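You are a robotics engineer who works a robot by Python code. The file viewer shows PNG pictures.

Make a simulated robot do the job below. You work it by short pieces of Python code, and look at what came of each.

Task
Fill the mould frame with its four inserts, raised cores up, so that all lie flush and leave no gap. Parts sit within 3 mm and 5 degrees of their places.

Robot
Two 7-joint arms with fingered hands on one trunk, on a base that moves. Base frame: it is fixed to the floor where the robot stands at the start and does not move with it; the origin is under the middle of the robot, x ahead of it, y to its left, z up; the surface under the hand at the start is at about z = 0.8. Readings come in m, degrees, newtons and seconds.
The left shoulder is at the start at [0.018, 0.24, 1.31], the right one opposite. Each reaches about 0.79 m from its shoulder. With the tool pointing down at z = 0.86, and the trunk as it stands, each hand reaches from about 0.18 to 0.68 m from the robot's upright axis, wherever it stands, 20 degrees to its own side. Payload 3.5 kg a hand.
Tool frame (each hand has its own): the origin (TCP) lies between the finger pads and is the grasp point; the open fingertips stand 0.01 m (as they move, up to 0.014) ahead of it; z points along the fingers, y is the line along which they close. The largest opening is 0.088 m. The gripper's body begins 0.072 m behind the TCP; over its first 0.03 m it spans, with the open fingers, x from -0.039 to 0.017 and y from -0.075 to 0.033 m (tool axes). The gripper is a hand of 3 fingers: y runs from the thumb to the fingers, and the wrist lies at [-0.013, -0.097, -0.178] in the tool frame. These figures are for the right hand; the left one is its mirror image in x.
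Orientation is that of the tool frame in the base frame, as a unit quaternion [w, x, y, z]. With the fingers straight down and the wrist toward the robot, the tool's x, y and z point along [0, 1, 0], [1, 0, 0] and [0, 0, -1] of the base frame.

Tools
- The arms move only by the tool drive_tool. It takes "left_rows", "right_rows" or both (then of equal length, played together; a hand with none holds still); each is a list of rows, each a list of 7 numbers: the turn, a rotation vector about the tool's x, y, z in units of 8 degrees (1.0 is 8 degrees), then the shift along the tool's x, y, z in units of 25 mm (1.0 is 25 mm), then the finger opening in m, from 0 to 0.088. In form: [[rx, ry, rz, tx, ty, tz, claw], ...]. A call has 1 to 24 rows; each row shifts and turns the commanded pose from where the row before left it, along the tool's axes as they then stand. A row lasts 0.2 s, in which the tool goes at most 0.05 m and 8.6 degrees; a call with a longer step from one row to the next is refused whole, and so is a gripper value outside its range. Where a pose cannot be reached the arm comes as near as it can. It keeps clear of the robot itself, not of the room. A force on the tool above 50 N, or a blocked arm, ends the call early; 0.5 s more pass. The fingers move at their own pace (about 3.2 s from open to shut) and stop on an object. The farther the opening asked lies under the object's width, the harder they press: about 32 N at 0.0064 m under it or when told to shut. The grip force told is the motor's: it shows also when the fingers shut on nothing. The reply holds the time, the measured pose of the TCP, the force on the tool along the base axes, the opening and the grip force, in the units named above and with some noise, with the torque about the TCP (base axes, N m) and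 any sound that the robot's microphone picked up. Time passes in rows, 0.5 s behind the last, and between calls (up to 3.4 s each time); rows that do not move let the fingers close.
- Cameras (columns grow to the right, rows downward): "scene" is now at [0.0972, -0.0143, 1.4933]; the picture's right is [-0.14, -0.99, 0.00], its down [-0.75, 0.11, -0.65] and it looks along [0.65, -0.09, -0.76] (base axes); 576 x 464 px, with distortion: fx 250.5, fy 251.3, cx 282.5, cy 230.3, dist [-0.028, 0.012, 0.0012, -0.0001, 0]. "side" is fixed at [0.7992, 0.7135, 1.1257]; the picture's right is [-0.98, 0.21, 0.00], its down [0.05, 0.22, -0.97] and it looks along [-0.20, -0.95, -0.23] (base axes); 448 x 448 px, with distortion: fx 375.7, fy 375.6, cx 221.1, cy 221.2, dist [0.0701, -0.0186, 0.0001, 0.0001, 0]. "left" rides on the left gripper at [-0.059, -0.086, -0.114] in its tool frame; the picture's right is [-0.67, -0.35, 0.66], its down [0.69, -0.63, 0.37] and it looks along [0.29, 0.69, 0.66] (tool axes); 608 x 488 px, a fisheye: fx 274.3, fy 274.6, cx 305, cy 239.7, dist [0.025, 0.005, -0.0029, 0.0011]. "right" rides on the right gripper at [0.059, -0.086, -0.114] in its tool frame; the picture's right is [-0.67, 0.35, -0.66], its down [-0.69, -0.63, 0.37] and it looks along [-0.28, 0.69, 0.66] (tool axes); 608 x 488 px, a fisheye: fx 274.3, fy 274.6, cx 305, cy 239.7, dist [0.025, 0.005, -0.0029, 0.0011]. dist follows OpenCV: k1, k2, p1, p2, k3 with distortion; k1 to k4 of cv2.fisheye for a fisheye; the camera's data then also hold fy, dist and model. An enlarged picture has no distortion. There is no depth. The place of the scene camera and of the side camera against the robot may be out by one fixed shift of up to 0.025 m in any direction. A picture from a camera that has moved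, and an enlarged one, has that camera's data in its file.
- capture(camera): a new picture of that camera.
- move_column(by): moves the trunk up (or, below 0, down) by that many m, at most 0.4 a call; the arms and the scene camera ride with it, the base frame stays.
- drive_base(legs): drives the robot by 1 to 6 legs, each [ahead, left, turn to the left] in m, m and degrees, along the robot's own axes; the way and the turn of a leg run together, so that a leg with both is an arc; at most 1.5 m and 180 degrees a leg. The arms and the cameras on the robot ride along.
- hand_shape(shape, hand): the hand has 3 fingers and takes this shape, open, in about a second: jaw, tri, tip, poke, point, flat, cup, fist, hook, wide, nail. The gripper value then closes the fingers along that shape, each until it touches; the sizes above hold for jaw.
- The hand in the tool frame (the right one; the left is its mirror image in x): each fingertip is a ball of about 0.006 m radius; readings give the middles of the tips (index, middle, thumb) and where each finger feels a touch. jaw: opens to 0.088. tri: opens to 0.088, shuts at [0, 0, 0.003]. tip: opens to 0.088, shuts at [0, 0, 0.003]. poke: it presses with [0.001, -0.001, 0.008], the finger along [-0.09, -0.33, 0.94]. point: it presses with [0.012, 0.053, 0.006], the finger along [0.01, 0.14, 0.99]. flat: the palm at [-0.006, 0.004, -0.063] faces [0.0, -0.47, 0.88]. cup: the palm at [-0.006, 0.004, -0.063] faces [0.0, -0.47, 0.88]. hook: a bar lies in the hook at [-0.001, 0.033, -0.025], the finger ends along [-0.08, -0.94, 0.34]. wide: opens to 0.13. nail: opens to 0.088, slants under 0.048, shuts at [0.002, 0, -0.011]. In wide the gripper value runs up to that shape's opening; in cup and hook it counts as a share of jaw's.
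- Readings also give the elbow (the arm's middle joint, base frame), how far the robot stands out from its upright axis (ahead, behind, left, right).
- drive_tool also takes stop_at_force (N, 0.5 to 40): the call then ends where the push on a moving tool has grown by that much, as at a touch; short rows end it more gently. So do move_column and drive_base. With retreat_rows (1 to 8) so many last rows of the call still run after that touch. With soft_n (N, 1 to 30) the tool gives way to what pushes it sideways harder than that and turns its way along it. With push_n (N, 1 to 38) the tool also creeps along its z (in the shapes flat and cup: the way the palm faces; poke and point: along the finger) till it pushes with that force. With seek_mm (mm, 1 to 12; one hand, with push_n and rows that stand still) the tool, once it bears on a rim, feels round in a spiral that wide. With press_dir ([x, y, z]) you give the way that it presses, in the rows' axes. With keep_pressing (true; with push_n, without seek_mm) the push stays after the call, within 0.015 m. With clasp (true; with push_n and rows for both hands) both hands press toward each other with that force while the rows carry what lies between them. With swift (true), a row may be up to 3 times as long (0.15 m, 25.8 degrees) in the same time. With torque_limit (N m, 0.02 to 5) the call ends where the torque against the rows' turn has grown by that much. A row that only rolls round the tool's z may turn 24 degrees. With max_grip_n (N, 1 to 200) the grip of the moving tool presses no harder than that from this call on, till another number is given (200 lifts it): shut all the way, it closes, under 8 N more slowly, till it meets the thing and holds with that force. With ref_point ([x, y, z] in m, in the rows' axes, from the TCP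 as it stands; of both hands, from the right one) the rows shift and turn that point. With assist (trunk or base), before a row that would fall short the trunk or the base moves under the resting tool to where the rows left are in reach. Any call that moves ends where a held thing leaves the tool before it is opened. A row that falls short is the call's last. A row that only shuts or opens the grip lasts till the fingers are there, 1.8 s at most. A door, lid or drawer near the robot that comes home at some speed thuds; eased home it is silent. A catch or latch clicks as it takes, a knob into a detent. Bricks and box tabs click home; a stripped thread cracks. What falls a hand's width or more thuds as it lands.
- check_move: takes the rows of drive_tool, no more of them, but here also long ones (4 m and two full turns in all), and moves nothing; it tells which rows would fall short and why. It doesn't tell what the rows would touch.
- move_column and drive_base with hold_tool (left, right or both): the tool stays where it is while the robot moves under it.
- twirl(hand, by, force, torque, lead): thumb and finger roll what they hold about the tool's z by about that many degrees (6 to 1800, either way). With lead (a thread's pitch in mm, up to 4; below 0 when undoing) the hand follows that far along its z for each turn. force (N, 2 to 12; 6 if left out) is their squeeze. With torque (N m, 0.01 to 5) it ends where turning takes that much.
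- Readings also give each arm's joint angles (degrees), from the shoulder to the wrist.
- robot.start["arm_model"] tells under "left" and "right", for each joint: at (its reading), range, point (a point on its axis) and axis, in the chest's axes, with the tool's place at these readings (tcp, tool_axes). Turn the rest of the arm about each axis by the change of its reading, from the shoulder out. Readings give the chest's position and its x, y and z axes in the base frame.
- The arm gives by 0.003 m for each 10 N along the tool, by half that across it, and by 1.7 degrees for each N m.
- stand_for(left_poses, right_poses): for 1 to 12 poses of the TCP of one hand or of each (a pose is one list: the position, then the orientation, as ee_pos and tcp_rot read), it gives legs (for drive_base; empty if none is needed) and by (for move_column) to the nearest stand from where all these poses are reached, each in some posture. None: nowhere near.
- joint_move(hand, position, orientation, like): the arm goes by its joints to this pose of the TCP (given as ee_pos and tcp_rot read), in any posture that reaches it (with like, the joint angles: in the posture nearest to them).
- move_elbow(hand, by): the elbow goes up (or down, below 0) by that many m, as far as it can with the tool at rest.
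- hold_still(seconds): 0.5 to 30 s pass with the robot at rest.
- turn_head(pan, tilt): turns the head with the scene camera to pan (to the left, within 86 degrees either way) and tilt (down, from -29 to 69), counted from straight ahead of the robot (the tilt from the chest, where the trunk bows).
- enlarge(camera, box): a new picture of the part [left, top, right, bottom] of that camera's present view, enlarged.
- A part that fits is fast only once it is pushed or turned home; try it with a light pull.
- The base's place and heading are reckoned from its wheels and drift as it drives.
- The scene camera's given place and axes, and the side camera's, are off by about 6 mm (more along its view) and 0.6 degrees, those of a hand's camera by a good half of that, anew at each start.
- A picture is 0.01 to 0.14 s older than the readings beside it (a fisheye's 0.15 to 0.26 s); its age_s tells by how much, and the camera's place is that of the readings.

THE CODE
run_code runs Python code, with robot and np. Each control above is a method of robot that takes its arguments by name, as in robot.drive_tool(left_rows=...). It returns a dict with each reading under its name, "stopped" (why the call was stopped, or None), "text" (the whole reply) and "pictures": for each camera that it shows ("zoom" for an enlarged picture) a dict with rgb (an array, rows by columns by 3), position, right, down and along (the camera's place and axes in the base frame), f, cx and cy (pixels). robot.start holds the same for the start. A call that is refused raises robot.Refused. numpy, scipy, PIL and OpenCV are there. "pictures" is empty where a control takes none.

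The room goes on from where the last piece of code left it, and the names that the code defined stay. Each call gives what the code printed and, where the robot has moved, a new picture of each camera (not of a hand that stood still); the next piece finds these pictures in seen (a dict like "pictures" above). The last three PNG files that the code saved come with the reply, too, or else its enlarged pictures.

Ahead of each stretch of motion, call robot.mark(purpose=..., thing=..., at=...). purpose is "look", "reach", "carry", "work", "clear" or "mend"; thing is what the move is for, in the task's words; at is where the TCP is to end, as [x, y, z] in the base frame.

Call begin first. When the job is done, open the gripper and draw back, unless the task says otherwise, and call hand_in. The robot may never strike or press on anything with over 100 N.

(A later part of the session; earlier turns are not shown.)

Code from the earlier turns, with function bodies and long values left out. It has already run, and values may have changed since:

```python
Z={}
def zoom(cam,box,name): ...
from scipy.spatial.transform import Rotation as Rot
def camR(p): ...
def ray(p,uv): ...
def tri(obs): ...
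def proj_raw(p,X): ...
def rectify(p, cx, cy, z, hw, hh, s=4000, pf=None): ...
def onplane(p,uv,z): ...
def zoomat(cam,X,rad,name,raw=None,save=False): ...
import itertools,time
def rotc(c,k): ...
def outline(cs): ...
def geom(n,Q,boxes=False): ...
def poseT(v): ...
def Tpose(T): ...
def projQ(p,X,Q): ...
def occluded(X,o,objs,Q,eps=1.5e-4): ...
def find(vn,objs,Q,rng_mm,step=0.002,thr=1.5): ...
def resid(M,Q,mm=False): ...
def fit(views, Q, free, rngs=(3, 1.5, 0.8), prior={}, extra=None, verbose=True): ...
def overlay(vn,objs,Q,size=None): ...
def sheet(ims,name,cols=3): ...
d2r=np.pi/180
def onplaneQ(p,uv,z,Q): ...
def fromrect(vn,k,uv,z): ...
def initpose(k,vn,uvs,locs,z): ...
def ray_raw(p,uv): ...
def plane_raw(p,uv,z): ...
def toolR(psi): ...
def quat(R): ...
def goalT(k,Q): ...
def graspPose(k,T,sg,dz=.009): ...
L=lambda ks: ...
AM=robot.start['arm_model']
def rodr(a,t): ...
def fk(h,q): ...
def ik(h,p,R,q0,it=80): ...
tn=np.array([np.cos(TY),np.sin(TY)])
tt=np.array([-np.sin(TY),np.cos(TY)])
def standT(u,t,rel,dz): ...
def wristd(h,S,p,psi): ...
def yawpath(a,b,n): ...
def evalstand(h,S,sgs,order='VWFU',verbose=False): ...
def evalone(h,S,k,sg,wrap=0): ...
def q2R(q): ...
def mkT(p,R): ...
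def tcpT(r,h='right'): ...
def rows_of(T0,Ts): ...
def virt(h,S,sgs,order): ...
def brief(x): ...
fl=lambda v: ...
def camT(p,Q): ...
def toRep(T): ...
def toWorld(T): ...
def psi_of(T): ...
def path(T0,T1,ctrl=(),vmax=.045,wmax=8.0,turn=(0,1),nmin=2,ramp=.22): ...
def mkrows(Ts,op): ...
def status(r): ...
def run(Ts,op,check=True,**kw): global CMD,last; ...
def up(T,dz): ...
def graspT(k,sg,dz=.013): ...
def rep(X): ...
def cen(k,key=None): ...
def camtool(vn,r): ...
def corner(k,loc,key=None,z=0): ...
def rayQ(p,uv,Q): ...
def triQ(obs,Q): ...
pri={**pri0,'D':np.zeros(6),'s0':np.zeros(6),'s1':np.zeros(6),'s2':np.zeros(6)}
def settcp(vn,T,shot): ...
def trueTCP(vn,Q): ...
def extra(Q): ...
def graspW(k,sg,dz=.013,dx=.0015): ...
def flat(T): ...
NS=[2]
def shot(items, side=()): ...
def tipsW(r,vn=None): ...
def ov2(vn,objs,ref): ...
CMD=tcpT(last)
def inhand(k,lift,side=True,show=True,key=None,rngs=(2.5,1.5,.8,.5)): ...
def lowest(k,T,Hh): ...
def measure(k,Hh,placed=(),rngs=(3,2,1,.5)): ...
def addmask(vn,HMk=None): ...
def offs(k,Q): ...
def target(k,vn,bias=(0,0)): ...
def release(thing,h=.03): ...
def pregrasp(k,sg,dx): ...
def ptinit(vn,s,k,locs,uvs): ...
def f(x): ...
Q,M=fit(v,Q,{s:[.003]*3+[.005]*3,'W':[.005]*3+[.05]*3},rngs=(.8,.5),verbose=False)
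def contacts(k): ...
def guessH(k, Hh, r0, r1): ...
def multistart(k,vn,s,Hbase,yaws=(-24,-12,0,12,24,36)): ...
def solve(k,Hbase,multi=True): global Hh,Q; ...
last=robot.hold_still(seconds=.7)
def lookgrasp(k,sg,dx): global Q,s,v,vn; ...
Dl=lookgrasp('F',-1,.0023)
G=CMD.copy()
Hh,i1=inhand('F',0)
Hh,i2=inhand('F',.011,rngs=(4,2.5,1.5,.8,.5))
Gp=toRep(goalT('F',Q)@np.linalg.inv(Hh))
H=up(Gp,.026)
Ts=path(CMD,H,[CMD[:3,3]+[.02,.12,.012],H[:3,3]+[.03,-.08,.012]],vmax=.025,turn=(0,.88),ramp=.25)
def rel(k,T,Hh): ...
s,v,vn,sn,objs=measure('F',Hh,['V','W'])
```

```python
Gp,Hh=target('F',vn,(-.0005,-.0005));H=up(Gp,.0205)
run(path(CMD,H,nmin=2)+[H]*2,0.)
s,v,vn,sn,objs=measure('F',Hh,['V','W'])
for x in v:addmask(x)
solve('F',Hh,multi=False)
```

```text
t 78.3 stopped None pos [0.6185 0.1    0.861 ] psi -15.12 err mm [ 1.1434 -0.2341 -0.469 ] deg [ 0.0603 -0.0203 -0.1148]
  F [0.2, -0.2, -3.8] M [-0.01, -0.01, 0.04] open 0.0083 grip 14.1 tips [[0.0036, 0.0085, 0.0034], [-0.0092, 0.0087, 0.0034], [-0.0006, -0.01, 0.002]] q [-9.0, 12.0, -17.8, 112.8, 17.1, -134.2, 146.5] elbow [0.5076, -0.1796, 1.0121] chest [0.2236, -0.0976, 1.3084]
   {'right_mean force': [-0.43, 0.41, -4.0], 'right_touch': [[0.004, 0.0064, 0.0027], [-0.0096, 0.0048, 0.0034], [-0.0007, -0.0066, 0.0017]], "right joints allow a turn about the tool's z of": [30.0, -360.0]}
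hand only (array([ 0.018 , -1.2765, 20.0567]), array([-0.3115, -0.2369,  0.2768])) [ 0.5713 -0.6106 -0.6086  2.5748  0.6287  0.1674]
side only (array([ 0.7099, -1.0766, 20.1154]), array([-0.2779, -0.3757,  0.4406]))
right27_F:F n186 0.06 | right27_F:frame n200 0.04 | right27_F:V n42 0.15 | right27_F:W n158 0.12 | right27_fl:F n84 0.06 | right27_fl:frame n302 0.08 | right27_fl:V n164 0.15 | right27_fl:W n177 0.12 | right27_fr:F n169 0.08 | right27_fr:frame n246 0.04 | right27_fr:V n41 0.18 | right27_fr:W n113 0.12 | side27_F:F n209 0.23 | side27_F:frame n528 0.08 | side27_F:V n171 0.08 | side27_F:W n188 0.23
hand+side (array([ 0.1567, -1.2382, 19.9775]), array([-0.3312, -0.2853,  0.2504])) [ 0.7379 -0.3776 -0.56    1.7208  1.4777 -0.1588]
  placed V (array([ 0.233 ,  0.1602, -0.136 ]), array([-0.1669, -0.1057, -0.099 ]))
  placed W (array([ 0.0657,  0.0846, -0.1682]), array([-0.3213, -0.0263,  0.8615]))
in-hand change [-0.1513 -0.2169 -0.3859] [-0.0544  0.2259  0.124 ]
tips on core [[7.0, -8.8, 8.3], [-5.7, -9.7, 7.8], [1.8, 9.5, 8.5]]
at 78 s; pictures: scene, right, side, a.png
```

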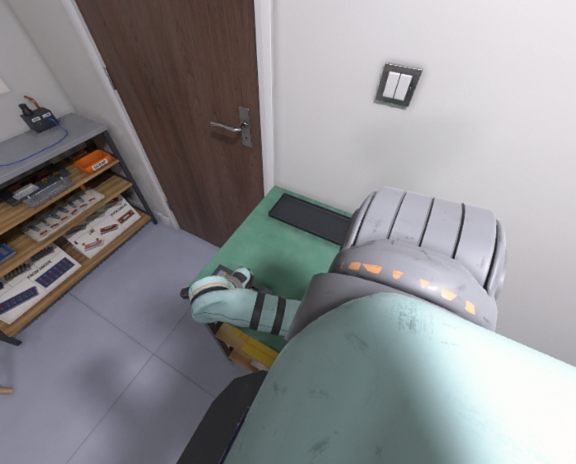

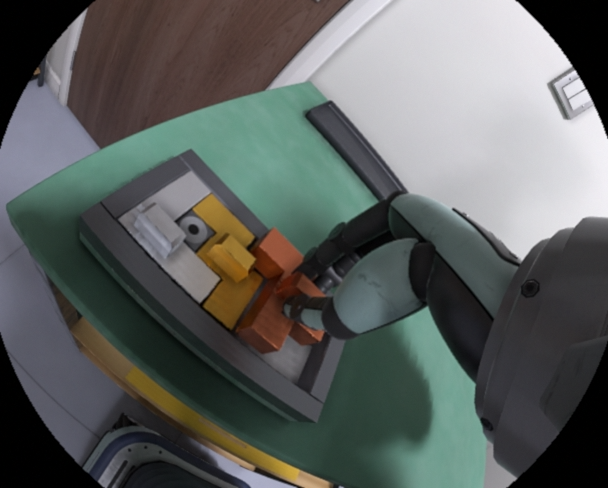

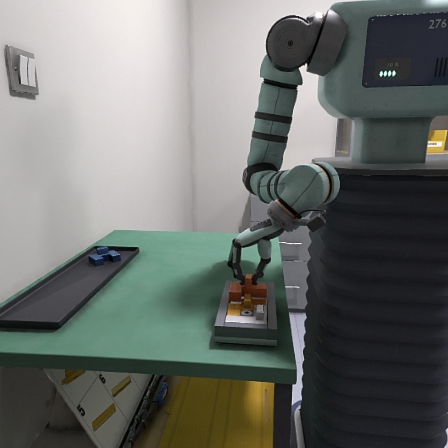

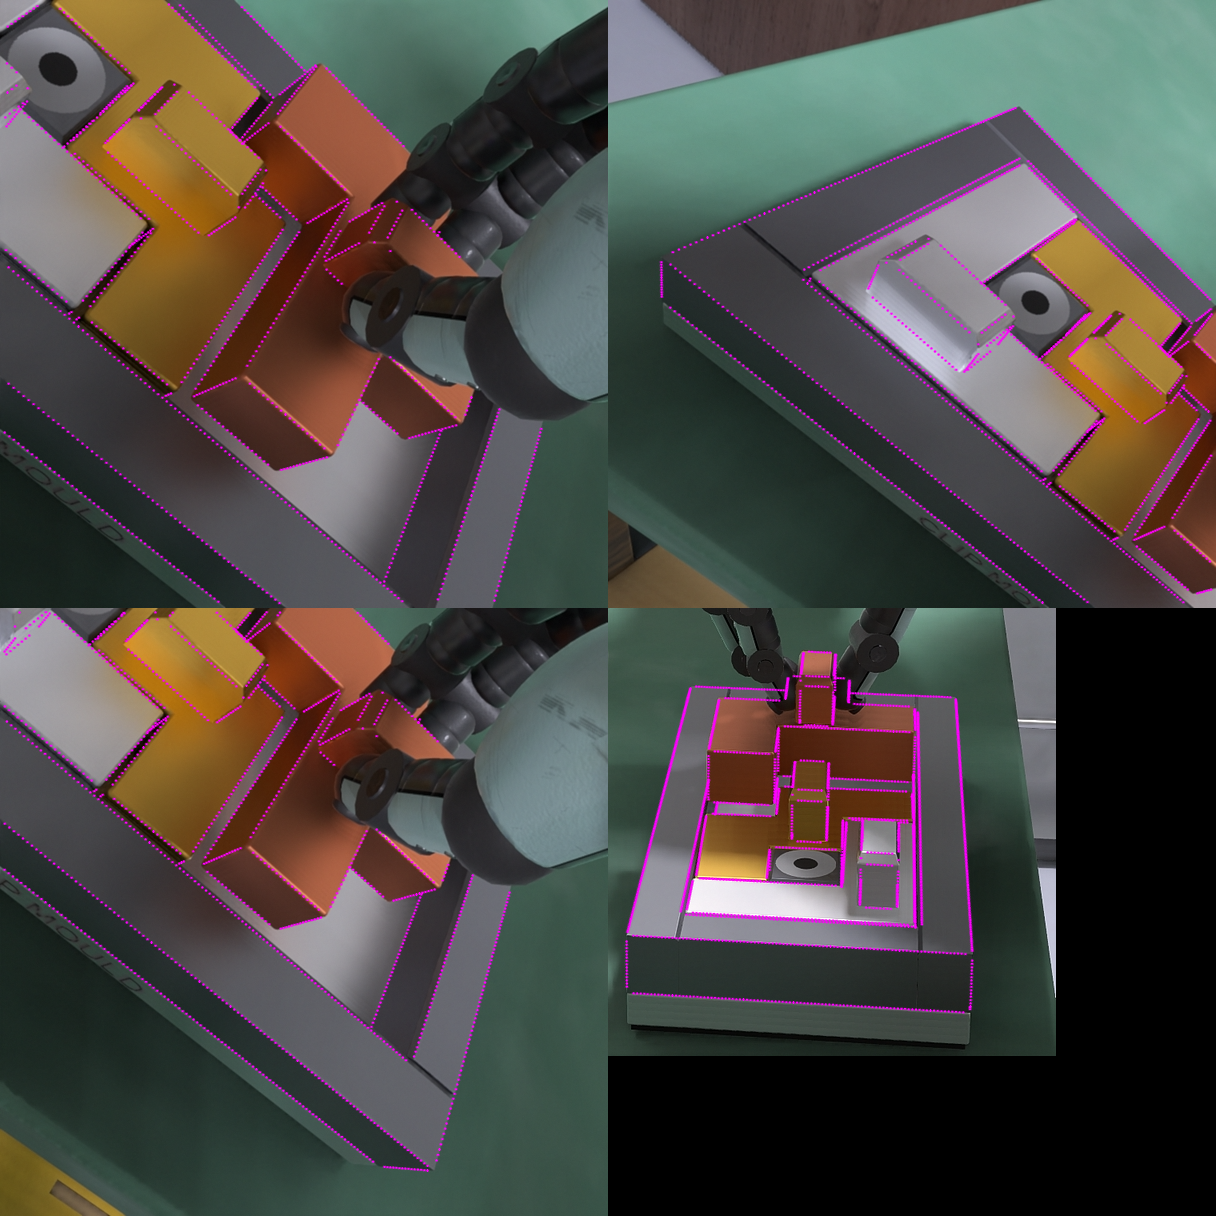

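```python
Ga,Hh=target('F',vn,(-.0003,-.0006));Gb,_=target('F',vn,(-.0003,.0005))
Ts=[up(Ga,z) for z in(.0185,.016,.013)]+[up(Gb,z) for z in(.009,.005,.002,0,-.0014)]
run(Ts+[Ts[-1]],0.,stop_at_force=5)
s,v,vn,sn,objs=measure('F',Hh,['V','W'])
for x in v:addmask(x)
if last['stopped'] is None:solve('F',Hh,multi=False)
```

```text
t 80.3 stopped None pos [0.6182 0.1018 0.8403] psi -15.53 err mm [0.6262 0.0017 0.2178] deg [ 0.1038  0.005  -0.2595]
  F [0.5, 0.3, -1.0] M [0.02, 0.01, -0.02] open 0.0084 grip 14.4 tips [[0.0036, 0.0085, 0.0034], [-0.0092, 0.0087, 0.0034], [-0.0006, -0.01, 0.002]] q [-8.6, 13.0, -18.9, 108.8, 15.8, -129.7, 147.7] elbow [0.5116, -0.1805, 1.0166] chest [0.2232, -0.0975, 1.3084]
   {'right_touch': [[0.0046, 0.0071, 0.0029], [-0.0098, 0.005, 0.0031], [-0.0003, -0.0074, 0.0029]], "right joints allow a turn about the tool's z of": [40.0, -360.0]}
hand only (array([-0.6782,  0.8049,  0.4883]), array([0.672 , 0.3329, 0.724 ])) [ 1.0055 -0.7168  0.6902  5.173  -0.4242 -3.7368]
side only (array([0.1307, 0.3901, 0.0658]), array([-0.9598, -0.0707,  0.3756]))
right28_F:F n117 0.09 | right28_F:frame n211 0.04 | right28_F:V n44 0.16 | right28_F:W n137 0.12 | right28_fl:F n66 0.08 | right28_fl:frame n305 0.08 | right28_fl:V n162 0.11 | right28_fl:W n178 0.14 | right28_fr:F n115 0.08 | right28_fr:frame n244 0.04 | right28_fr:V n34 0.12 | right28_fr:W n107 0.12 | side28_F:F n154 0.27 | side28_F:frame n594 0.08 | side28_F:V n171 0.09 | side28_F:W n195 0.18
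hand+side (array([-0.1792,  0.4612,  0.024 ]), array([ 0.1358, -0.0331,  0.4325])) [ 1.1588 -0.2938  0.5288  2.9972 -0.1155 -4.6071]
  placed V (array([ 0.2434,  0.0318, -0.1846]), array([-0.1615, -0.1445, -0.0325]))
  placed W (array([ 0.0354,  0.0633, -0.3172]), array([-0.5115, -0.0456,  0.4058]))
in-hand change [-0.044   0.2046  0.3162] [ 0.0312 -0.0383  0.6875]
tips on core [[7.0, -9.0, 8.0], [-5.8, -9.8, 7.5], [2.0, 9.3, 8.1]]
at 80 s; pictures: scene, right, side, a.png
```

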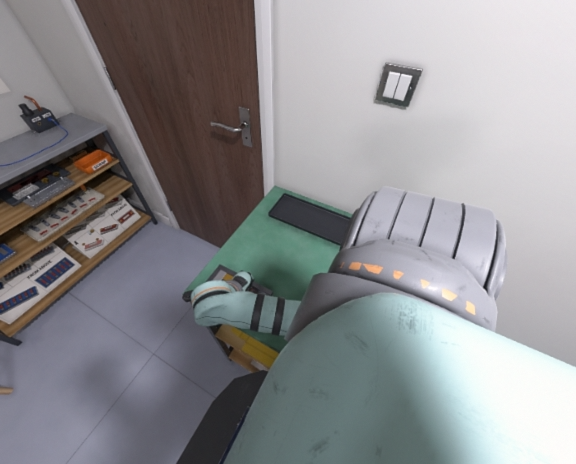

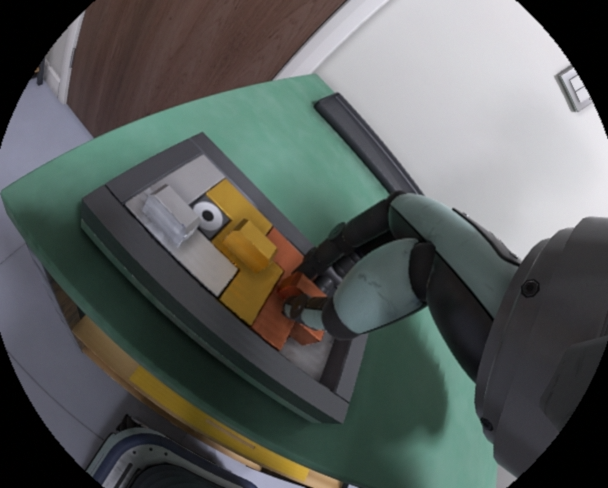

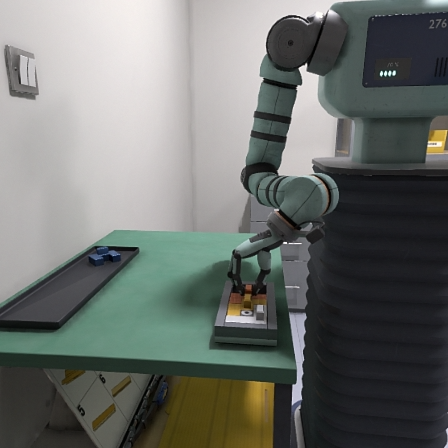

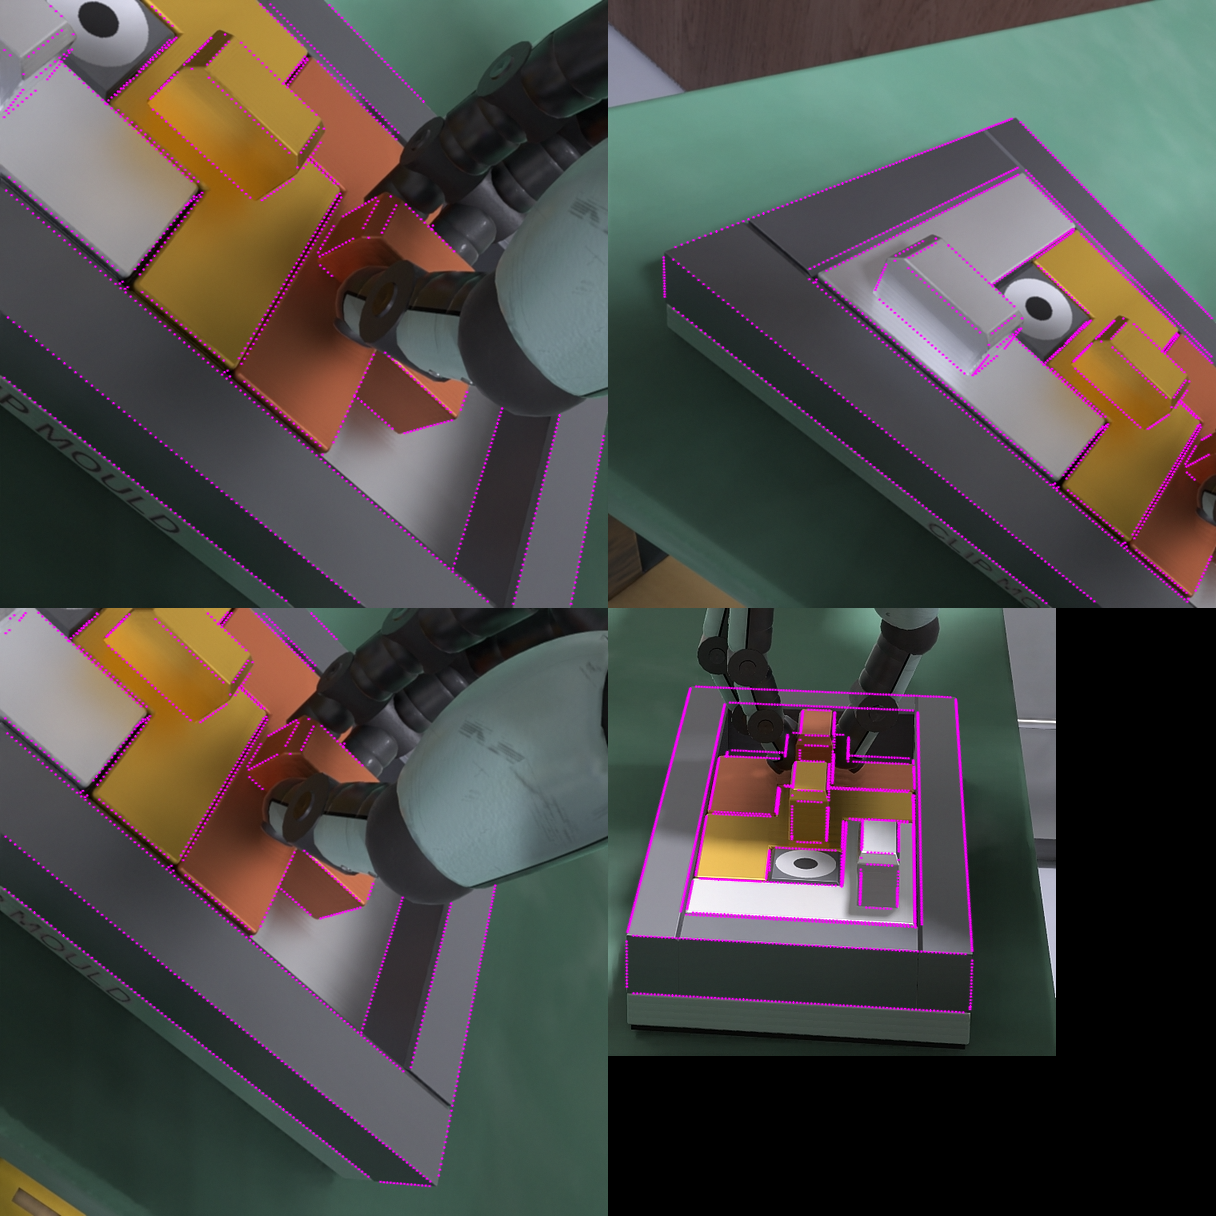

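```python
def chestT(r):return mkT(r['chest position'],np.array(r['chest axes']).T)
CHn=chestT(last);rg=np.array(AM['right']['range'])
def iksols(T,C=None,n=60):
    C=CHn if C is None else C;Tc=np.linalg.inv(C)@T;rs=np.random.RandomState(0);out=[]
    for i in range(n):
        q,e,Ps=ik('right',Tc[:3,3],Tc[:3,:3],rs.uniform(rg[:,0],rg[:,1]),it=70)
        if e<5e-4 and not any(np.abs(q-o[0]).max()<15 for o in out):out.append((q,np.minimum(q-rg[:,0],rg[:,1]-q).min(),(C@np.r_[Ps[3],1])[:3]))
    return out
Gu=pregrasp('U',-1,.0015);Hu=np.linalg.inv(toWorld(Gu))@poseT(Q['U']);Pu=toRep(goalT('U',Q)@np.linalg.inv(Hu))
for nm,T in(('pick',Gu),('place',Pu),('hover',up(Pu,.035))):
    print(nm)
    for q,m,el in iksols(T):print('  ',q.round(),round(m),el)
pose=lambda T:fl(list(T[:3,3])+quat(T[:3,:3]))
print(robot.stand_for(right_poses=[pose(Pu),pose(up(Pu,.035))])['text'])
print(robot.stand_for(right_poses=[pose(Gu),pose(Pu),pose(up(Pu,.035))])['text'])
print(robot.check_move(right_rows=mkrows([up(CMD,.04),up(Gu,.04),Gu,up(Gu,.04),up(Pu,.03),Pu],.03))['text'])
x,M,Ps,_=fk('right',last['right_joint angles']);print((CHn@np.r_[x,1])[:3],last['right_ee_pos'],(CHn@np.r_[Ps[3],1])[:3],last['right_elbow'])
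```

```text
pick
   [ -10.   86.  -56.   80. -137.   59.  -46.] 27 [ 0.7446 -0.2378  1.2662]
   [  20.   89. -100.   80. -126.   45.  -34.] 38 [ 0.7609 -0.1857  1.2822]
   [ 20.  12.  99.  80. -25. -73.  66.] 35 [ 0.5767 -0.0653  1.0359]
   [  5.  13.  78.  80.  -7. -87.  85.] 36 [ 0.5607 -0.1359  1.0223]
   [  -7.   17.   61.   80.  131.   95. -136.] 33 [ 0.5625 -0.1968  1.0297]
   [169. 137. 129.  68.  71. -58. 159.] 1 [ 0.7231 -0.2326  1.2581]
   [-18.  27.  43.  79.  26. -99. 119.] 48 [ 0.5814 -0.2582  1.0582]
   [  37.   86. -125.   79. -120.   37.  -26.] 22 [ 0.7658 -0.1522  1.2848]
   [-16.  84. -46.  79.  73. -62. 164.] 8 [ 0.7387 -0.2503  1.2595]
place
   [  57.   59. -105.   96. -103.   80.   17.] 42 [0.7303 0.0041 1.2358]
   [  8.  37. -26.  95. 159. 164. -46.] 0 [ 0.646  -0.1254  1.0673]
   [  28.   56.  -62.   96.  117. -113. -103.] 47 [ 0.72   -0.0759  1.1551]
   [  46.   60.  -89.   96. -115.   92.   13.] 48 [ 0.7334 -0.0281  1.2075]
   [  73.   53. -129.   96.  -82.   62.   17.] 18 [0.708  0.0584 1.2738]
   [ 78. -22. 138.  95.  58.  80. -82.] 1 [0.3988 0.1528 1.1995]
   [  35.   59.  -73.   96. -127.  104.    8.] 37 [ 0.7286 -0.0564  1.1784]
   [  43.   60.  -85.   96.  119.  -95. -111.] 45 [ 0.7329 -0.0354  1.2004]
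hover
   [  60.   64. -104.  103. -103.   83.   18.] 41 [ 0.7398 -0.003   1.2606]
   [  33.   62.  -66.  102.  122. -112. -100.] 42 [ 0.7353 -0.072   1.1848]
   [  48.   65.  -87.  103. -115.   95.   14.] 41 [ 0.7433 -0.035   1.2291]
   [  75.   58. -125.  102.  -86.   67.   19.] 22 [0.7219 0.0425 1.2968]
   [ 84. -22. 141. 102.  56.  80. -85.] 1 [0.3917 0.1615 1.2253]
   [  36.   63.  -71.  103. -127.  108.    9.] 37 [ 0.7388 -0.0626  1.197 ]
   [  48.   65.  -87.  103.  123.  -95. -108.] 41 [ 0.7433 -0.0359  1.2281]
legs: []
by: 0.0
legs: []
by: -0.1
right hand would fall short: row 5, 6 (row 5: the arm would meet the robot's body; short by 0.134 m and 14.0 degrees; another posture of the arm reaches the last pose; with assist the robot looks for a place from which the rows are in reach)
right fingertips at the last pose, as now bent (base frame): [[0.609, 0.05, 0.836], [0.595, 0.054, 0.836], [0.61, 0.07, 0.837]]
[0.618  0.1014 0.8424] [0.6182, 0.1018, 0.8403] [ 0.5115 -0.1773  1.0132] [0.5116, -0.1805, 1.0166]
at 80 s; pictures: scene, side
```

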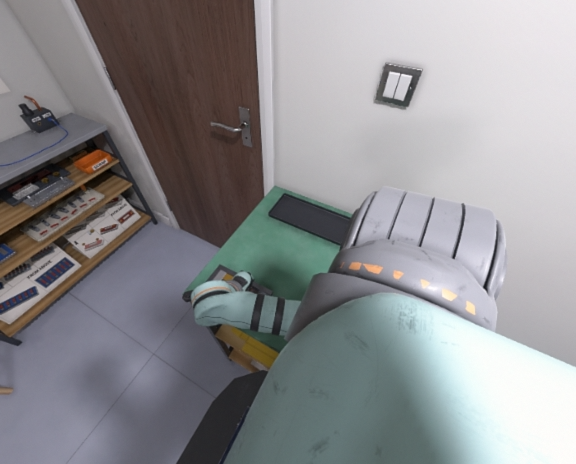

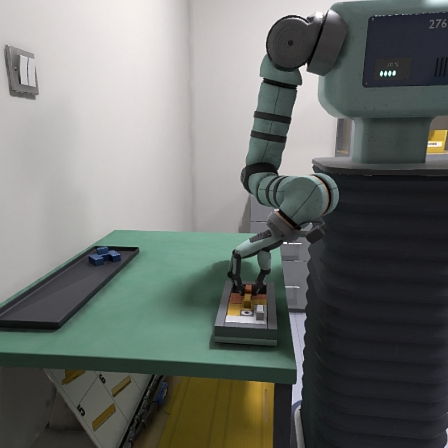

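```python
def ik_near(T,q0,C=None,it=40):
    Tc=np.linalg.inv(CHn if C is None else C)@T;q=np.array(q0,float)
    for k in range(it):
        x,M,Ps,As=fk('right',q);e=np.r_[Tc[:3,3]-x,.2*Rot.from_matrix(Tc[:3,:3]@M.T).as_rotvec()]
        J=np.r_[np.cross(As,x-Ps).T,.2*As.T];dq=J.T@np.linalg.solve(J@J.T+1e-5*np.eye(6),e);dq*=min(1,.2/(np.abs(dq).max()+1e-12));q=q+dq/d2r
    return q
def simjoint(qa,qb):
    out=[]
    for t in np.linspace(0,1,13):
        x,M,Ps,_=fk('right',qa+(qb-qa)*t);T=CHn@mkT(x,M);cam=(T@[.059,-.086,-.114,1])[:3];wr=(T@[-.013,-.097,-.178,1])[:3]
        out.append([T[:2,3]@tn,T[:2,3]@tt,T[2,3],np.arccos(-T[2,2])/d2r,psi_of(T)/d2r,cam[:2]@tn,cam[2],wr[:2]@tn,wr[2]])
    return np.array(out)
qa=ik_near(up(CMD,.07),last['right_joint angles'])
for like in([20,89,-100,80,-126,45,-34],[37,86,-125,79,-120,37,-26],[-10,86,-56,80,-137,59,-46]):
    qb=ik_near(up(Gu,.08),like);print(qa.round(),qb.round());print(simjoint(qa,qb).round(3))
```

```text
[  -8.    7.  -14.  121.   18. -143.  143.] [  25.  104. -100.   94. -127.   50.  -38.]
code59:12: RuntimeWarning: invalid value encountered in arccos
  out.append([T[:2,3]@tn,T[:2,3]@tt,T[2,3],np.arccos(-T[2,2])/d2r,psi_of(T)/d2r,cam[:2]@tn,cam[2],wr[:2]@tn,wr[2]])
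[[   0.557    0.286    0.91     4.202  -15.27     0.462    1.021    0.45     1.081]
 [   0.559    0.329    0.919   13.304    1.752    0.438    1.014    0.441    1.07 ]
 [   0.557    0.37     0.931   24.303   22.298    0.422    0.998    0.439    1.054]
 [   0.549    0.404    0.944   36.916   49.18     0.419    0.973    0.446    1.035]
 [   0.534    0.427    0.95    50.416   82.375    0.436    0.943    0.463    1.015]
 [   0.519    0.434    0.946   63.405  113.139    0.475    0.915    0.491    0.996]
 [   0.511    0.424    0.927   73.661  136.279    0.532    0.896    0.529    0.982]
 [   0.521    0.397    0.894   78.353  155.884    0.599    0.892    0.577    0.975]
 [   0.559    0.353    0.857   75.162 -179.53     0.669    0.903    0.631    0.976]
 [   0.627    0.294    0.826   63.795 -136.783    0.736    0.924    0.689    0.989]
 [   0.722    0.222    0.818   45.966  -92.531    0.797    0.953    0.748    1.012]
 [   0.831    0.14     0.845   24.01   -70.915    0.856    0.986    0.805    1.046]
 [   0.935    0.05     0.911      nan  -60.719    0.912    1.025    0.855    1.089]]
[  -8.    7.  -14.  121.   18. -143.  143.] [  49.  103. -127.   93. -126.   46.  -35.]
[[   0.557    0.286    0.91     4.202  -15.27     0.462    1.021    0.45     1.081]
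 [   0.542    0.342    0.926   13.865    4.016    0.421    1.022    0.427    1.076]
 [   0.522    0.389    0.943   25.313   26.383    0.39     1.01     0.414    1.063]
 [   0.497    0.424    0.958   38.276   55.329    0.378    0.985    0.413    1.044]
 [   0.472    0.443    0.963   51.959   91.032    0.391    0.952    0.426    1.022]
 [   0.452    0.446    0.955   64.838  122.868    0.432    0.92     0.455    1.   ]
 [   0.449    0.431    0.93    74.552  145.7      0.494    0.898    0.498    0.984]
 [   0.472    0.402    0.893   78.267  164.844    0.57     0.893    0.552    0.976]
 [   0.527    0.36     0.853   73.983 -170.301    0.648    0.905    0.614    0.978]
 [   0.614    0.305    0.825   61.897 -127.255    0.724    0.929    0.681    0.992]
 [   0.723    0.235    0.822   44.015  -86.976    0.793    0.959    0.746    1.018]
 [   0.837    0.15     0.851   22.717  -68.686    0.856    0.992    0.805    1.051]
 [   0.935    0.05     0.911      nan  -60.719    0.912    1.025    0.855    1.089]]
[  -8.    7.  -14.  121.   18. -143.  143.] [ -16.  103.  -53.   93. -129.   56.  -43.]
[[   0.557    0.286    0.91     4.202  -15.27     0.462    1.021    0.45     1.081]
 [   0.587    0.306    0.907   12.566   -2.115    0.467    1.001    0.463    1.06 ]
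 [   0.615    0.33     0.912   23.27    15.422    0.476    0.978    0.481    1.039]
 [   0.635    0.354    0.921   35.782   39.339    0.492    0.952    0.503    1.019]
 [   0.644    0.373    0.929   49.358   68.926    0.52     0.926    0.53     1.002]
 [   0.644    0.385    0.931   62.642   97.139    0.562    0.904    0.562    0.989]
 [   0.639    0.383    0.92    73.471  119.638    0.616    0.893    0.599    0.98 ]
 [   0.638    0.363    0.897   78.975  139.585    0.676    0.896    0.639    0.978]
 [   0.652    0.324    0.866   76.591  165.076    0.734    0.912    0.682    0.983]
 [   0.691    0.266    0.837   65.683 -148.972    0.785    0.936    0.727    0.997]
 [   0.756    0.195    0.827   47.781  -99.693    0.829    0.962    0.772    1.019]
 [   0.842    0.12     0.848   25.196  -74.73     0.87     0.991    0.815    1.05 ]
 [   0.935    0.05     0.911      nan  -60.719    0.912    1.025    0.855    1.089]]
at 80 s; pictures: none, as the robot has not moved
```

```python
def leanG(ax,ay,dz=.0113,dpsi=1.0):
    G=toRep(graspW('U',1,dz=dz,dx=.0015));R=toolR(psi_of(G)+dpsi*d2r);R2=R@Rot.from_rotvec([ax*d2r,ay*d2r,0]).as_matrix()
    c=np.array([-.0015,-.0006,.003]);return mkT(G[:3,3]+R@(c+[0,.0006,0])-R2@c,R2)
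for ax,ay in[(0,0),(4,-6),(5,-8),(3,-10),(0,-12),(7,-7),(5,-11)]:
    G=leanG(ax,ay);w=toWorld(G)@[-.013,-.097,-.178,1]
    Hu=np.linalg.inv(toWorld(G))@poseT(Q['U'])@mkT([0,0,0],Rot.from_rotvec([-6*d2r,0,0]).as_matrix());Pu=toRep(goalT('U',Q)@np.linalg.inv(Hu))
    tips=np.array([[.005,.009,.003],[-.009,.009,.003],[0,-.011,.002]]);Ti=np.linalg.inv(poseT(Q['U']))@toWorld(G)
    mid=mkT([.76,-.05,.9],toolR(50*d2r))
    print(ax,ay,'wrist u,t,z',round(w[:2]@tn,3),round(w[:2]@tt,3),round(w[2],3),'tip heights',((tips@Ti[:3,:3].T+Ti[:3,3])[:,2]*1000).round(1),brief(robot.check_move(right_rows=mkrows([up(CMD,.03),mid,up(G,.025),G,up(G,.03),up(Pu,.03),Pu,up(Pu,.06)],.03))['text']))
zoom('side',[0,35,50,105],'d_sw');Z['d_sw']['cam']='side';zoom('scene',[365,55,435,120],'s_sw');Z['s_sw']['cam']='scene';zoom('right',[565,30,608,100],'r_sw');Z['r_sw']['cam']='right'
```

```text
0 0 wrist u,t,z 1.01 -0.004 1.01 tip heights [8.3 8.3 9.3] [3, 4, 5] the arm is stret 0.004
4 -6 wrist u,t,z 0.987 -0.009 1.017 tip heights [7.  8.4 9.9] OK
5 -8 wrist u,t,z 0.98 -0.011 1.018 tip heights [ 6.6  8.5 10. ] OK
3 -10 wrist u,t,z 0.981 -0.02 1.014 tip heights [6.7 9.1 9.6] OK
0 -12 wrist u,t,z 0.984 -0.031 1.009 tip heights [6.9 9.9 9. ] OK
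7 -7 wrist u,t,z 0.978 -0.005 1.021 tip heights [ 6.3  8.  10.4] OK
5 -11 wrist u,t,z 0.974 -0.018 1.017 tip heights [6.2 8.9 9.9] OK
d_sw {'position': array([0.7991, 0.7135, 1.1257]), 'right': array([-0.9785,  0.206 ,  0.    ]), 'down': array([ 0.0468,  0.2224, -0.9738]), 'along': array([-0.2006, -0.9529, -0.2273]), 'f': 2468.3, 'cx': 1473.9, 'cy': 1192.3, 'age_s': 0.049, 'rgb': (448, 448, 3)}
s_sw {'position': array([ 0.3261, -0.0594,  1.4907]), 'right': array([ 0.1757, -0.9843,  0.0139]), 'down': array([-0.7569, -0.1442, -0.6375]), 'along': array([ 0.6295,  0.1015, -0.7704]), 'f': 1719.3, 'cx': -530.3, 'cy': 1222.6, 'age_s': 0.039, 'rgb': (461, 576, 3)}
r_sw {'position': array([0.5437, 0.1796, 0.9508]), 'right': array([ 0.112 , -0.7571,  0.6436]), 'down': array([-0.762 , -0.4812, -0.4333]), 'along': array([ 0.6379, -0.4419, -0.6307]), 'f': 456.3, 'cx': -370.7, 'cy': 978.3, 'age_s': 0.209, 'rgb': (608, 608, 3)}
at 80 s; pictures: scene, side, d_sw.png, s_sw.png, r_sw.png
```

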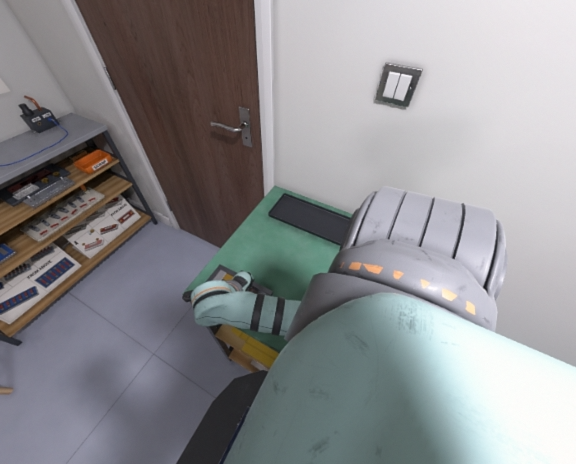

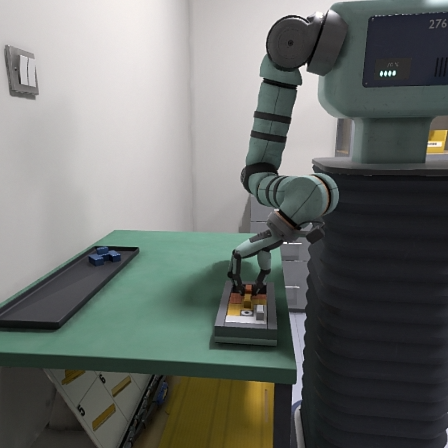

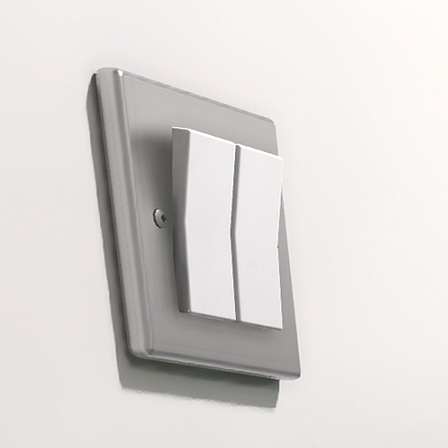

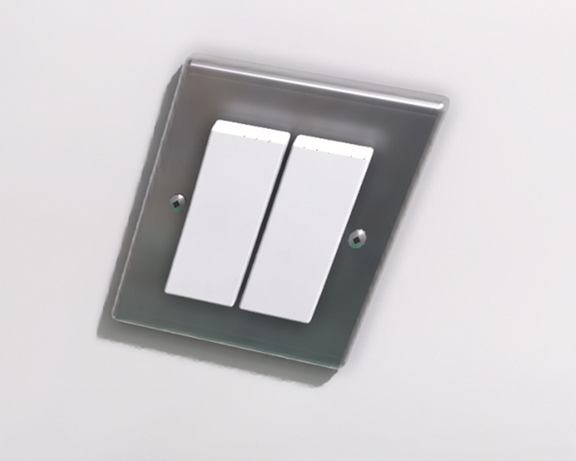

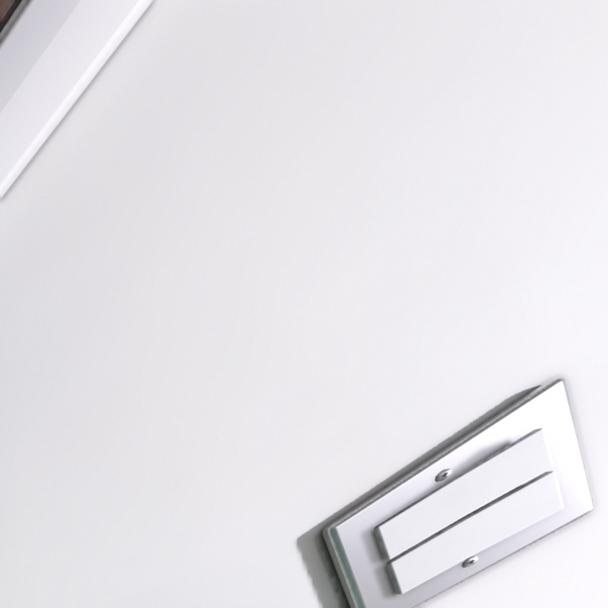

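```python
x,e=triQ({'d_sw':(160,217),'r_sw':(443,476)},Q);print('screw u',x[:2]@tn,e);assert x[:2]@tn>1.04
release('orange F insert')
G=leanG(4,-6);H=up(G,.022);Gu0=G.copy()
robot.mark(purpose='reach',thing='blue U insert',at=fl(G[:3,3]))
Ts=path(CMD,H,[CMD[:3,3]+[0.03,-.04,.03],H[:3,3]+[-.04,.02,.04]],wmax=8.3,ramp=.2);print(len(Ts),max((toWorld(T)@[-.013,-.097,-.178,1])[:2]@tn for T in Ts))
run(Ts+[H]*(24-len(Ts)),.03)
Dl=lookgrasp('U',1,.0015)
```

```text
screw u 1.0417269230181059 [0.7647 0.7647]
t 82.5 stopped None pos [0.6175 0.1012 0.869 ] psi -15.53 err mm [-0.0738 -0.5983 -1.0822] deg [ 0.1038  0.005  -0.2595]
  F [-0.2, 0.1, 0.0] M [0.03, -0.02, 0.01] open 0.0301 grip 0.1 tips [[0.0055, 0.0208, 0.0029], [-0.0089, 0.0213, 0.0025], [-0.0002, -0.0218, 0.0024]] q [-9.0, 10.8, -16.7, 114.2, 17.1, -135.5, 146.0] elbow [0.4999, -0.176, 1.0131] chest [0.2226, -0.0982, 1.3085]
   {"right joints allow a turn about the tool's z of": [30.0, -360.0]}
21 0.9873306550634341
t 88.1 stopped None pos [ 0.9016 -0.2409  0.853 ] psi 117.75 err mm [-0.2993 -2.2604 -0.9741] deg [ 0.2963  0.3373 -0.329 ]
  F [-0.4, -0.1, -0.4] M [0.02, 0.01, -0.06] open 0.03 grip 0.1 tips [[0.0055, 0.0208, 0.0029], [-0.0089, 0.0213, 0.0025], [-0.0002, -0.0218, 0.0024]] q [-28.4, 63.8, 3.0, 38.2, -72.9, 85.0, 22.3] elbow [0.6925, -0.299, 1.1931] chest [0.2241, -0.1004, 1.3086]
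   {'right_mean force': [-0.06, -0.03, -0.15], "right joints allow a turn about the tool's z of": [270.0, -190.0]}
146.37456539458384 [-0.3696 -2.654  -2.3905 -1.5231  1.2767 -2.4892]
move in tool [ 0.166   3.0412 19.9153] [-3.998   5.9245  0.8622]
at 88 s; pictures: scene, right, side, a.png
```

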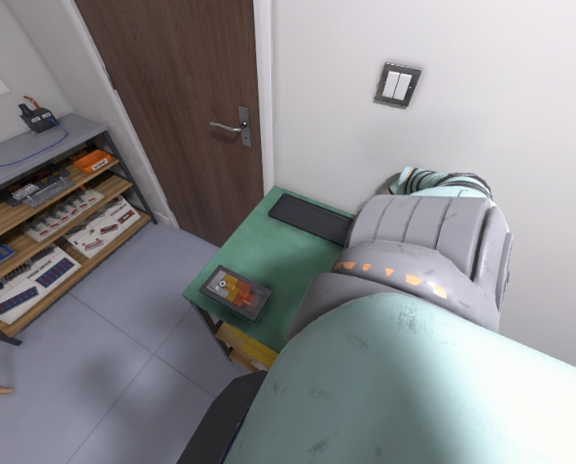

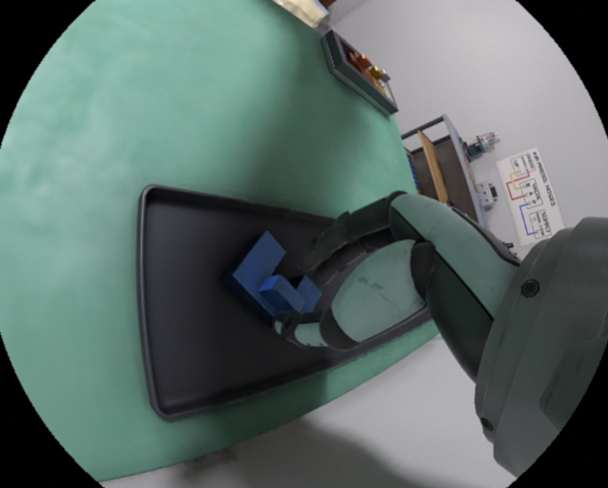

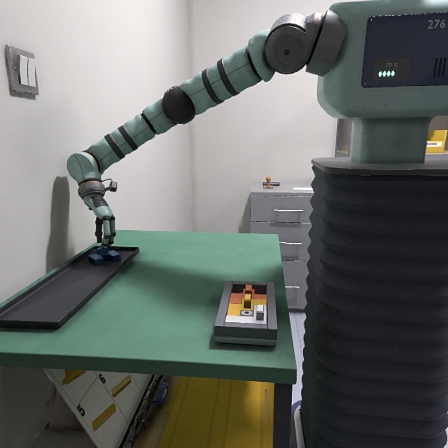

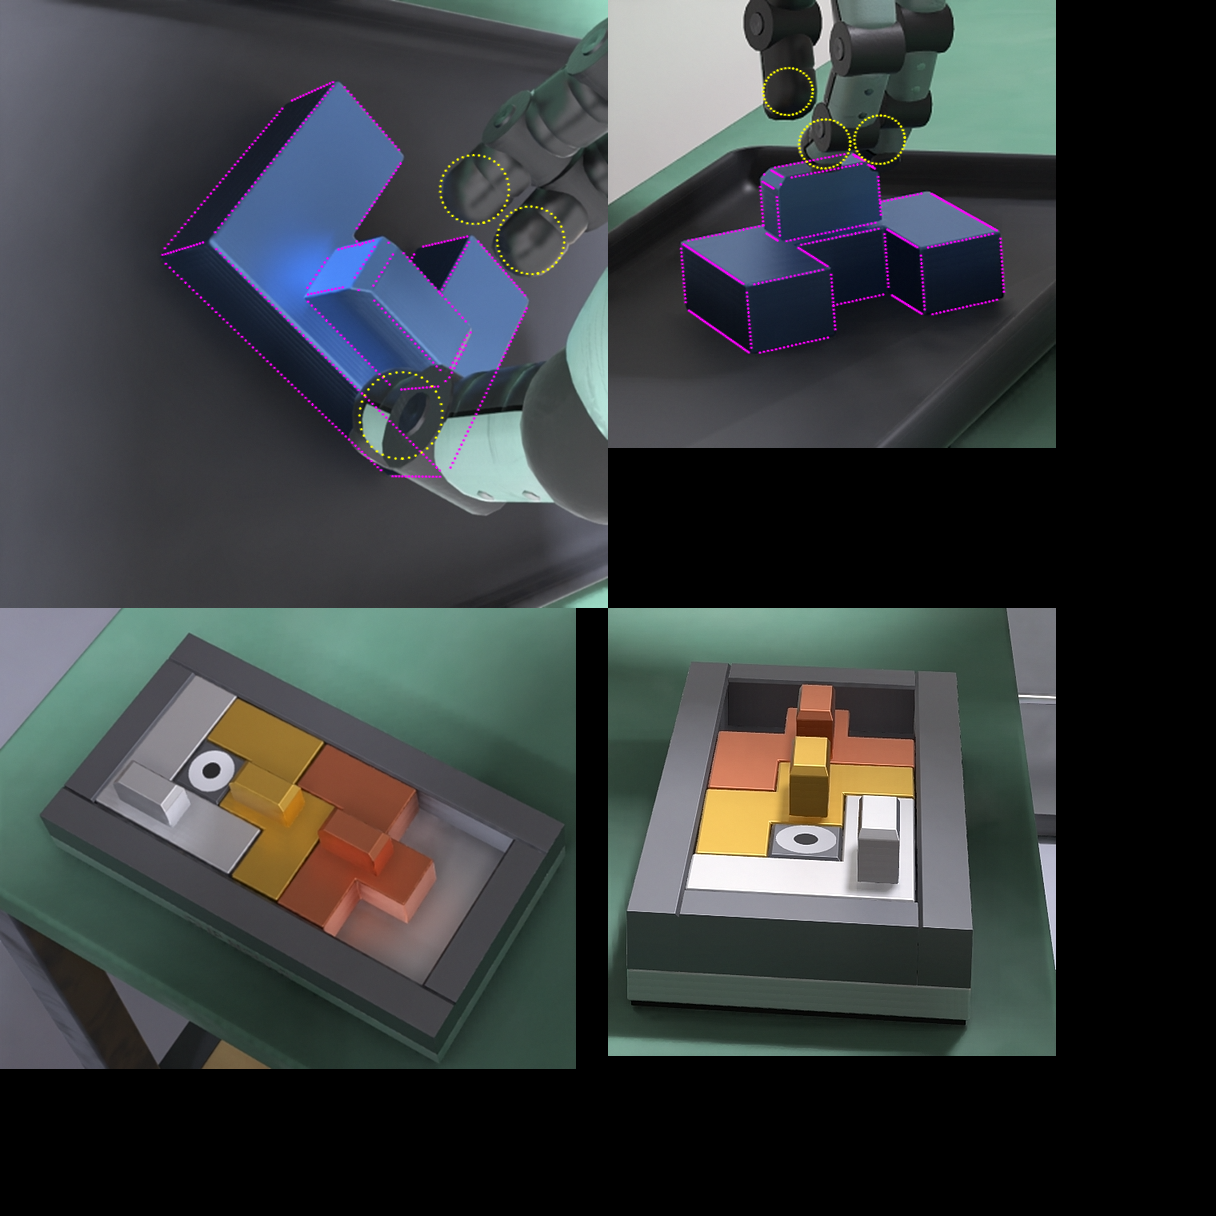

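```python
G=CMD.copy();G[:3,3]+=toWorld(Gu0)[:3,3]-trueTCP(vn,Q)[:3,3]+[0,0,.0002]
Ts=path(CMD,G,[G[:3,3]+[0,0,.014]],vmax=.009)
run(Ts+[G]*4,[.03]*(len(Ts)+1)+[0,0,0],max_grip_n=15)
Q['U0']=Q['U'].copy();Q['U'][:3]-=Q[s][:3]
Hh,i1=inhand('U',0);contacts('U');sheet(i1,'a.png',2)
```

```text
t 91.1 stopped None pos [ 0.9029 -0.2362  0.8332] psi 117.75 err mm [ 0.7656 -0.4541 -1.5604] deg [ 0.2963  0.3373 -0.329 ]
  F [1.4, 0.0, 1.3] M [0.11, 0.02, -0.07] open 0.0054 grip 14.8 tips [[0.0055, 0.0081, 0.0042], [-0.0089, 0.0097, 0.0026], [-0.0007, -0.0115, 0.0028]] q [-21.5, 62.0, -0.7, 29.4, -74.7, 87.7, 17.6] elbow [0.6943, -0.2752, 1.1713] chest [0.2242, -0.1001, 1.3086]
   {'right_mean force': [0.27, 0.11, 0.72], 'right_touch': [[0.0074, 0.0078, 0.0071], [-0.0081, 0.0046, 0.0027], [-0.0006, -0.0071, 0.0023]], "right joints allow a turn about the tool's z of": [260.0, -10.0]}
right30_U:U n216 0.10
 in hand: core [-0.0854 -0.4297 12.1673] pose [ 0.9042 -0.2309  0.8227] [28.9699  0.3202 -0.193 ]
tips on core [[-6.3, 9.1, 6.7], [7.9, 10.8, 9.6], [-0.4, -10.4, 10.2]]
at 91 s; pictures: scene, right, side, a.png
```

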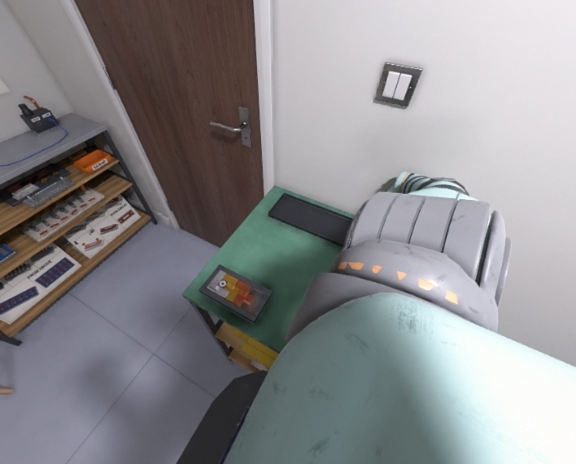

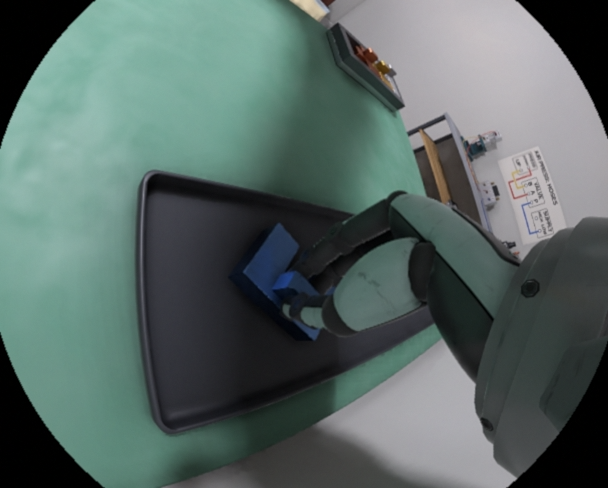

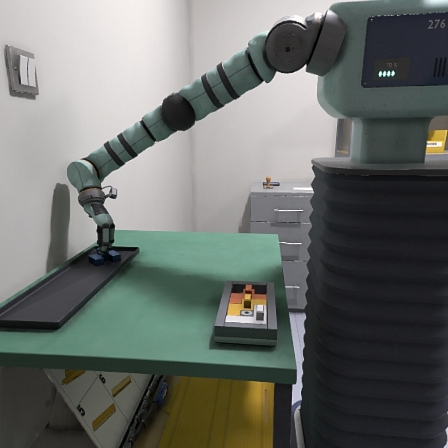

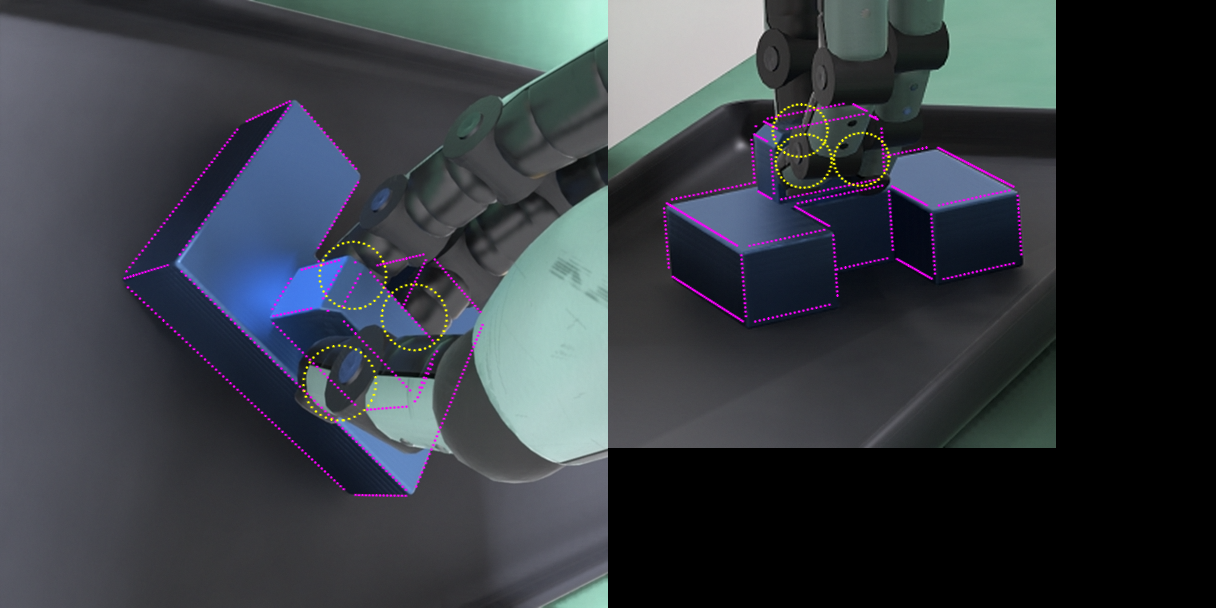

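```python
Hg=Hh.copy();Gp=toRep(goalT('U',Q)@np.linalg.inv(Hh))
robot.mark(purpose='carry',thing='blue U insert',at=fl(Gp[:3,3]))
run([up(G,z) for z in(.002,.006,.010,.012,.012,.012)],0.)
Hh,i2=inhand('U',.011,rngs=(5,4,2.5,1.5,.8,.5));contacts('U');sheet(i2,'a.png',2)
Qb,M=fit({f'side{NS[0]}_U':[('U','U')]},Q,{'U':[.003]*3+[.05]*3},rngs=(3,2,1,.5));print(Qb['U'][:3],Qb['U'][3:]/d2r)
```

```text
t 92.4 stopped None pos [ 0.9016 -0.2363  0.8449] psi 117.88 err mm [-0.5344 -0.5541 -1.8604] deg [ 0.2043  0.1942 -0.1947]
  F [-0.5, 0.1, -3.6] M [-0.03, 0.01, 0.0] open 0.0057 grip 14.9 tips [[0.0055, 0.0081, 0.0042], [-0.0097, 0.0098, 0.0028], [-0.0002, -0.0108, 0.0015]] q [-26.4, 63.3, 1.7, 36.2, -73.1, 85.1, 21.6] elbow [0.6928, -0.2944, 1.1858] chest [0.2257, -0.099, 1.3076]
   {'right_mean force': [-0.67, 0.56, -3.48], 'right_touch': [[0.0056, 0.005, 0.0042], [-0.0094, 0.0063, 0.003], [-0.0009, -0.0063, 0.0017]], "right joints allow a turn about the tool's z of": [270.0, -30.0]}
right31_U:U n207 0.11
 in hand: core [-0.3686 -0.5521 12.1532] pose [ 0.9045 -0.2309  0.8348] [31.241  -4.641  -2.6499]
tips on core [[-6.2, 8.8, 7.5], [8.8, 9.7, 10.5], [-1.8, -10.4, 10.3]]
side31_U:U n248 0.13
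[ 0.9042 -0.2328  0.8331] [31.1749 -5.9326 -2.3371]
at 92 s; pictures: scene, right, side, a.png
```

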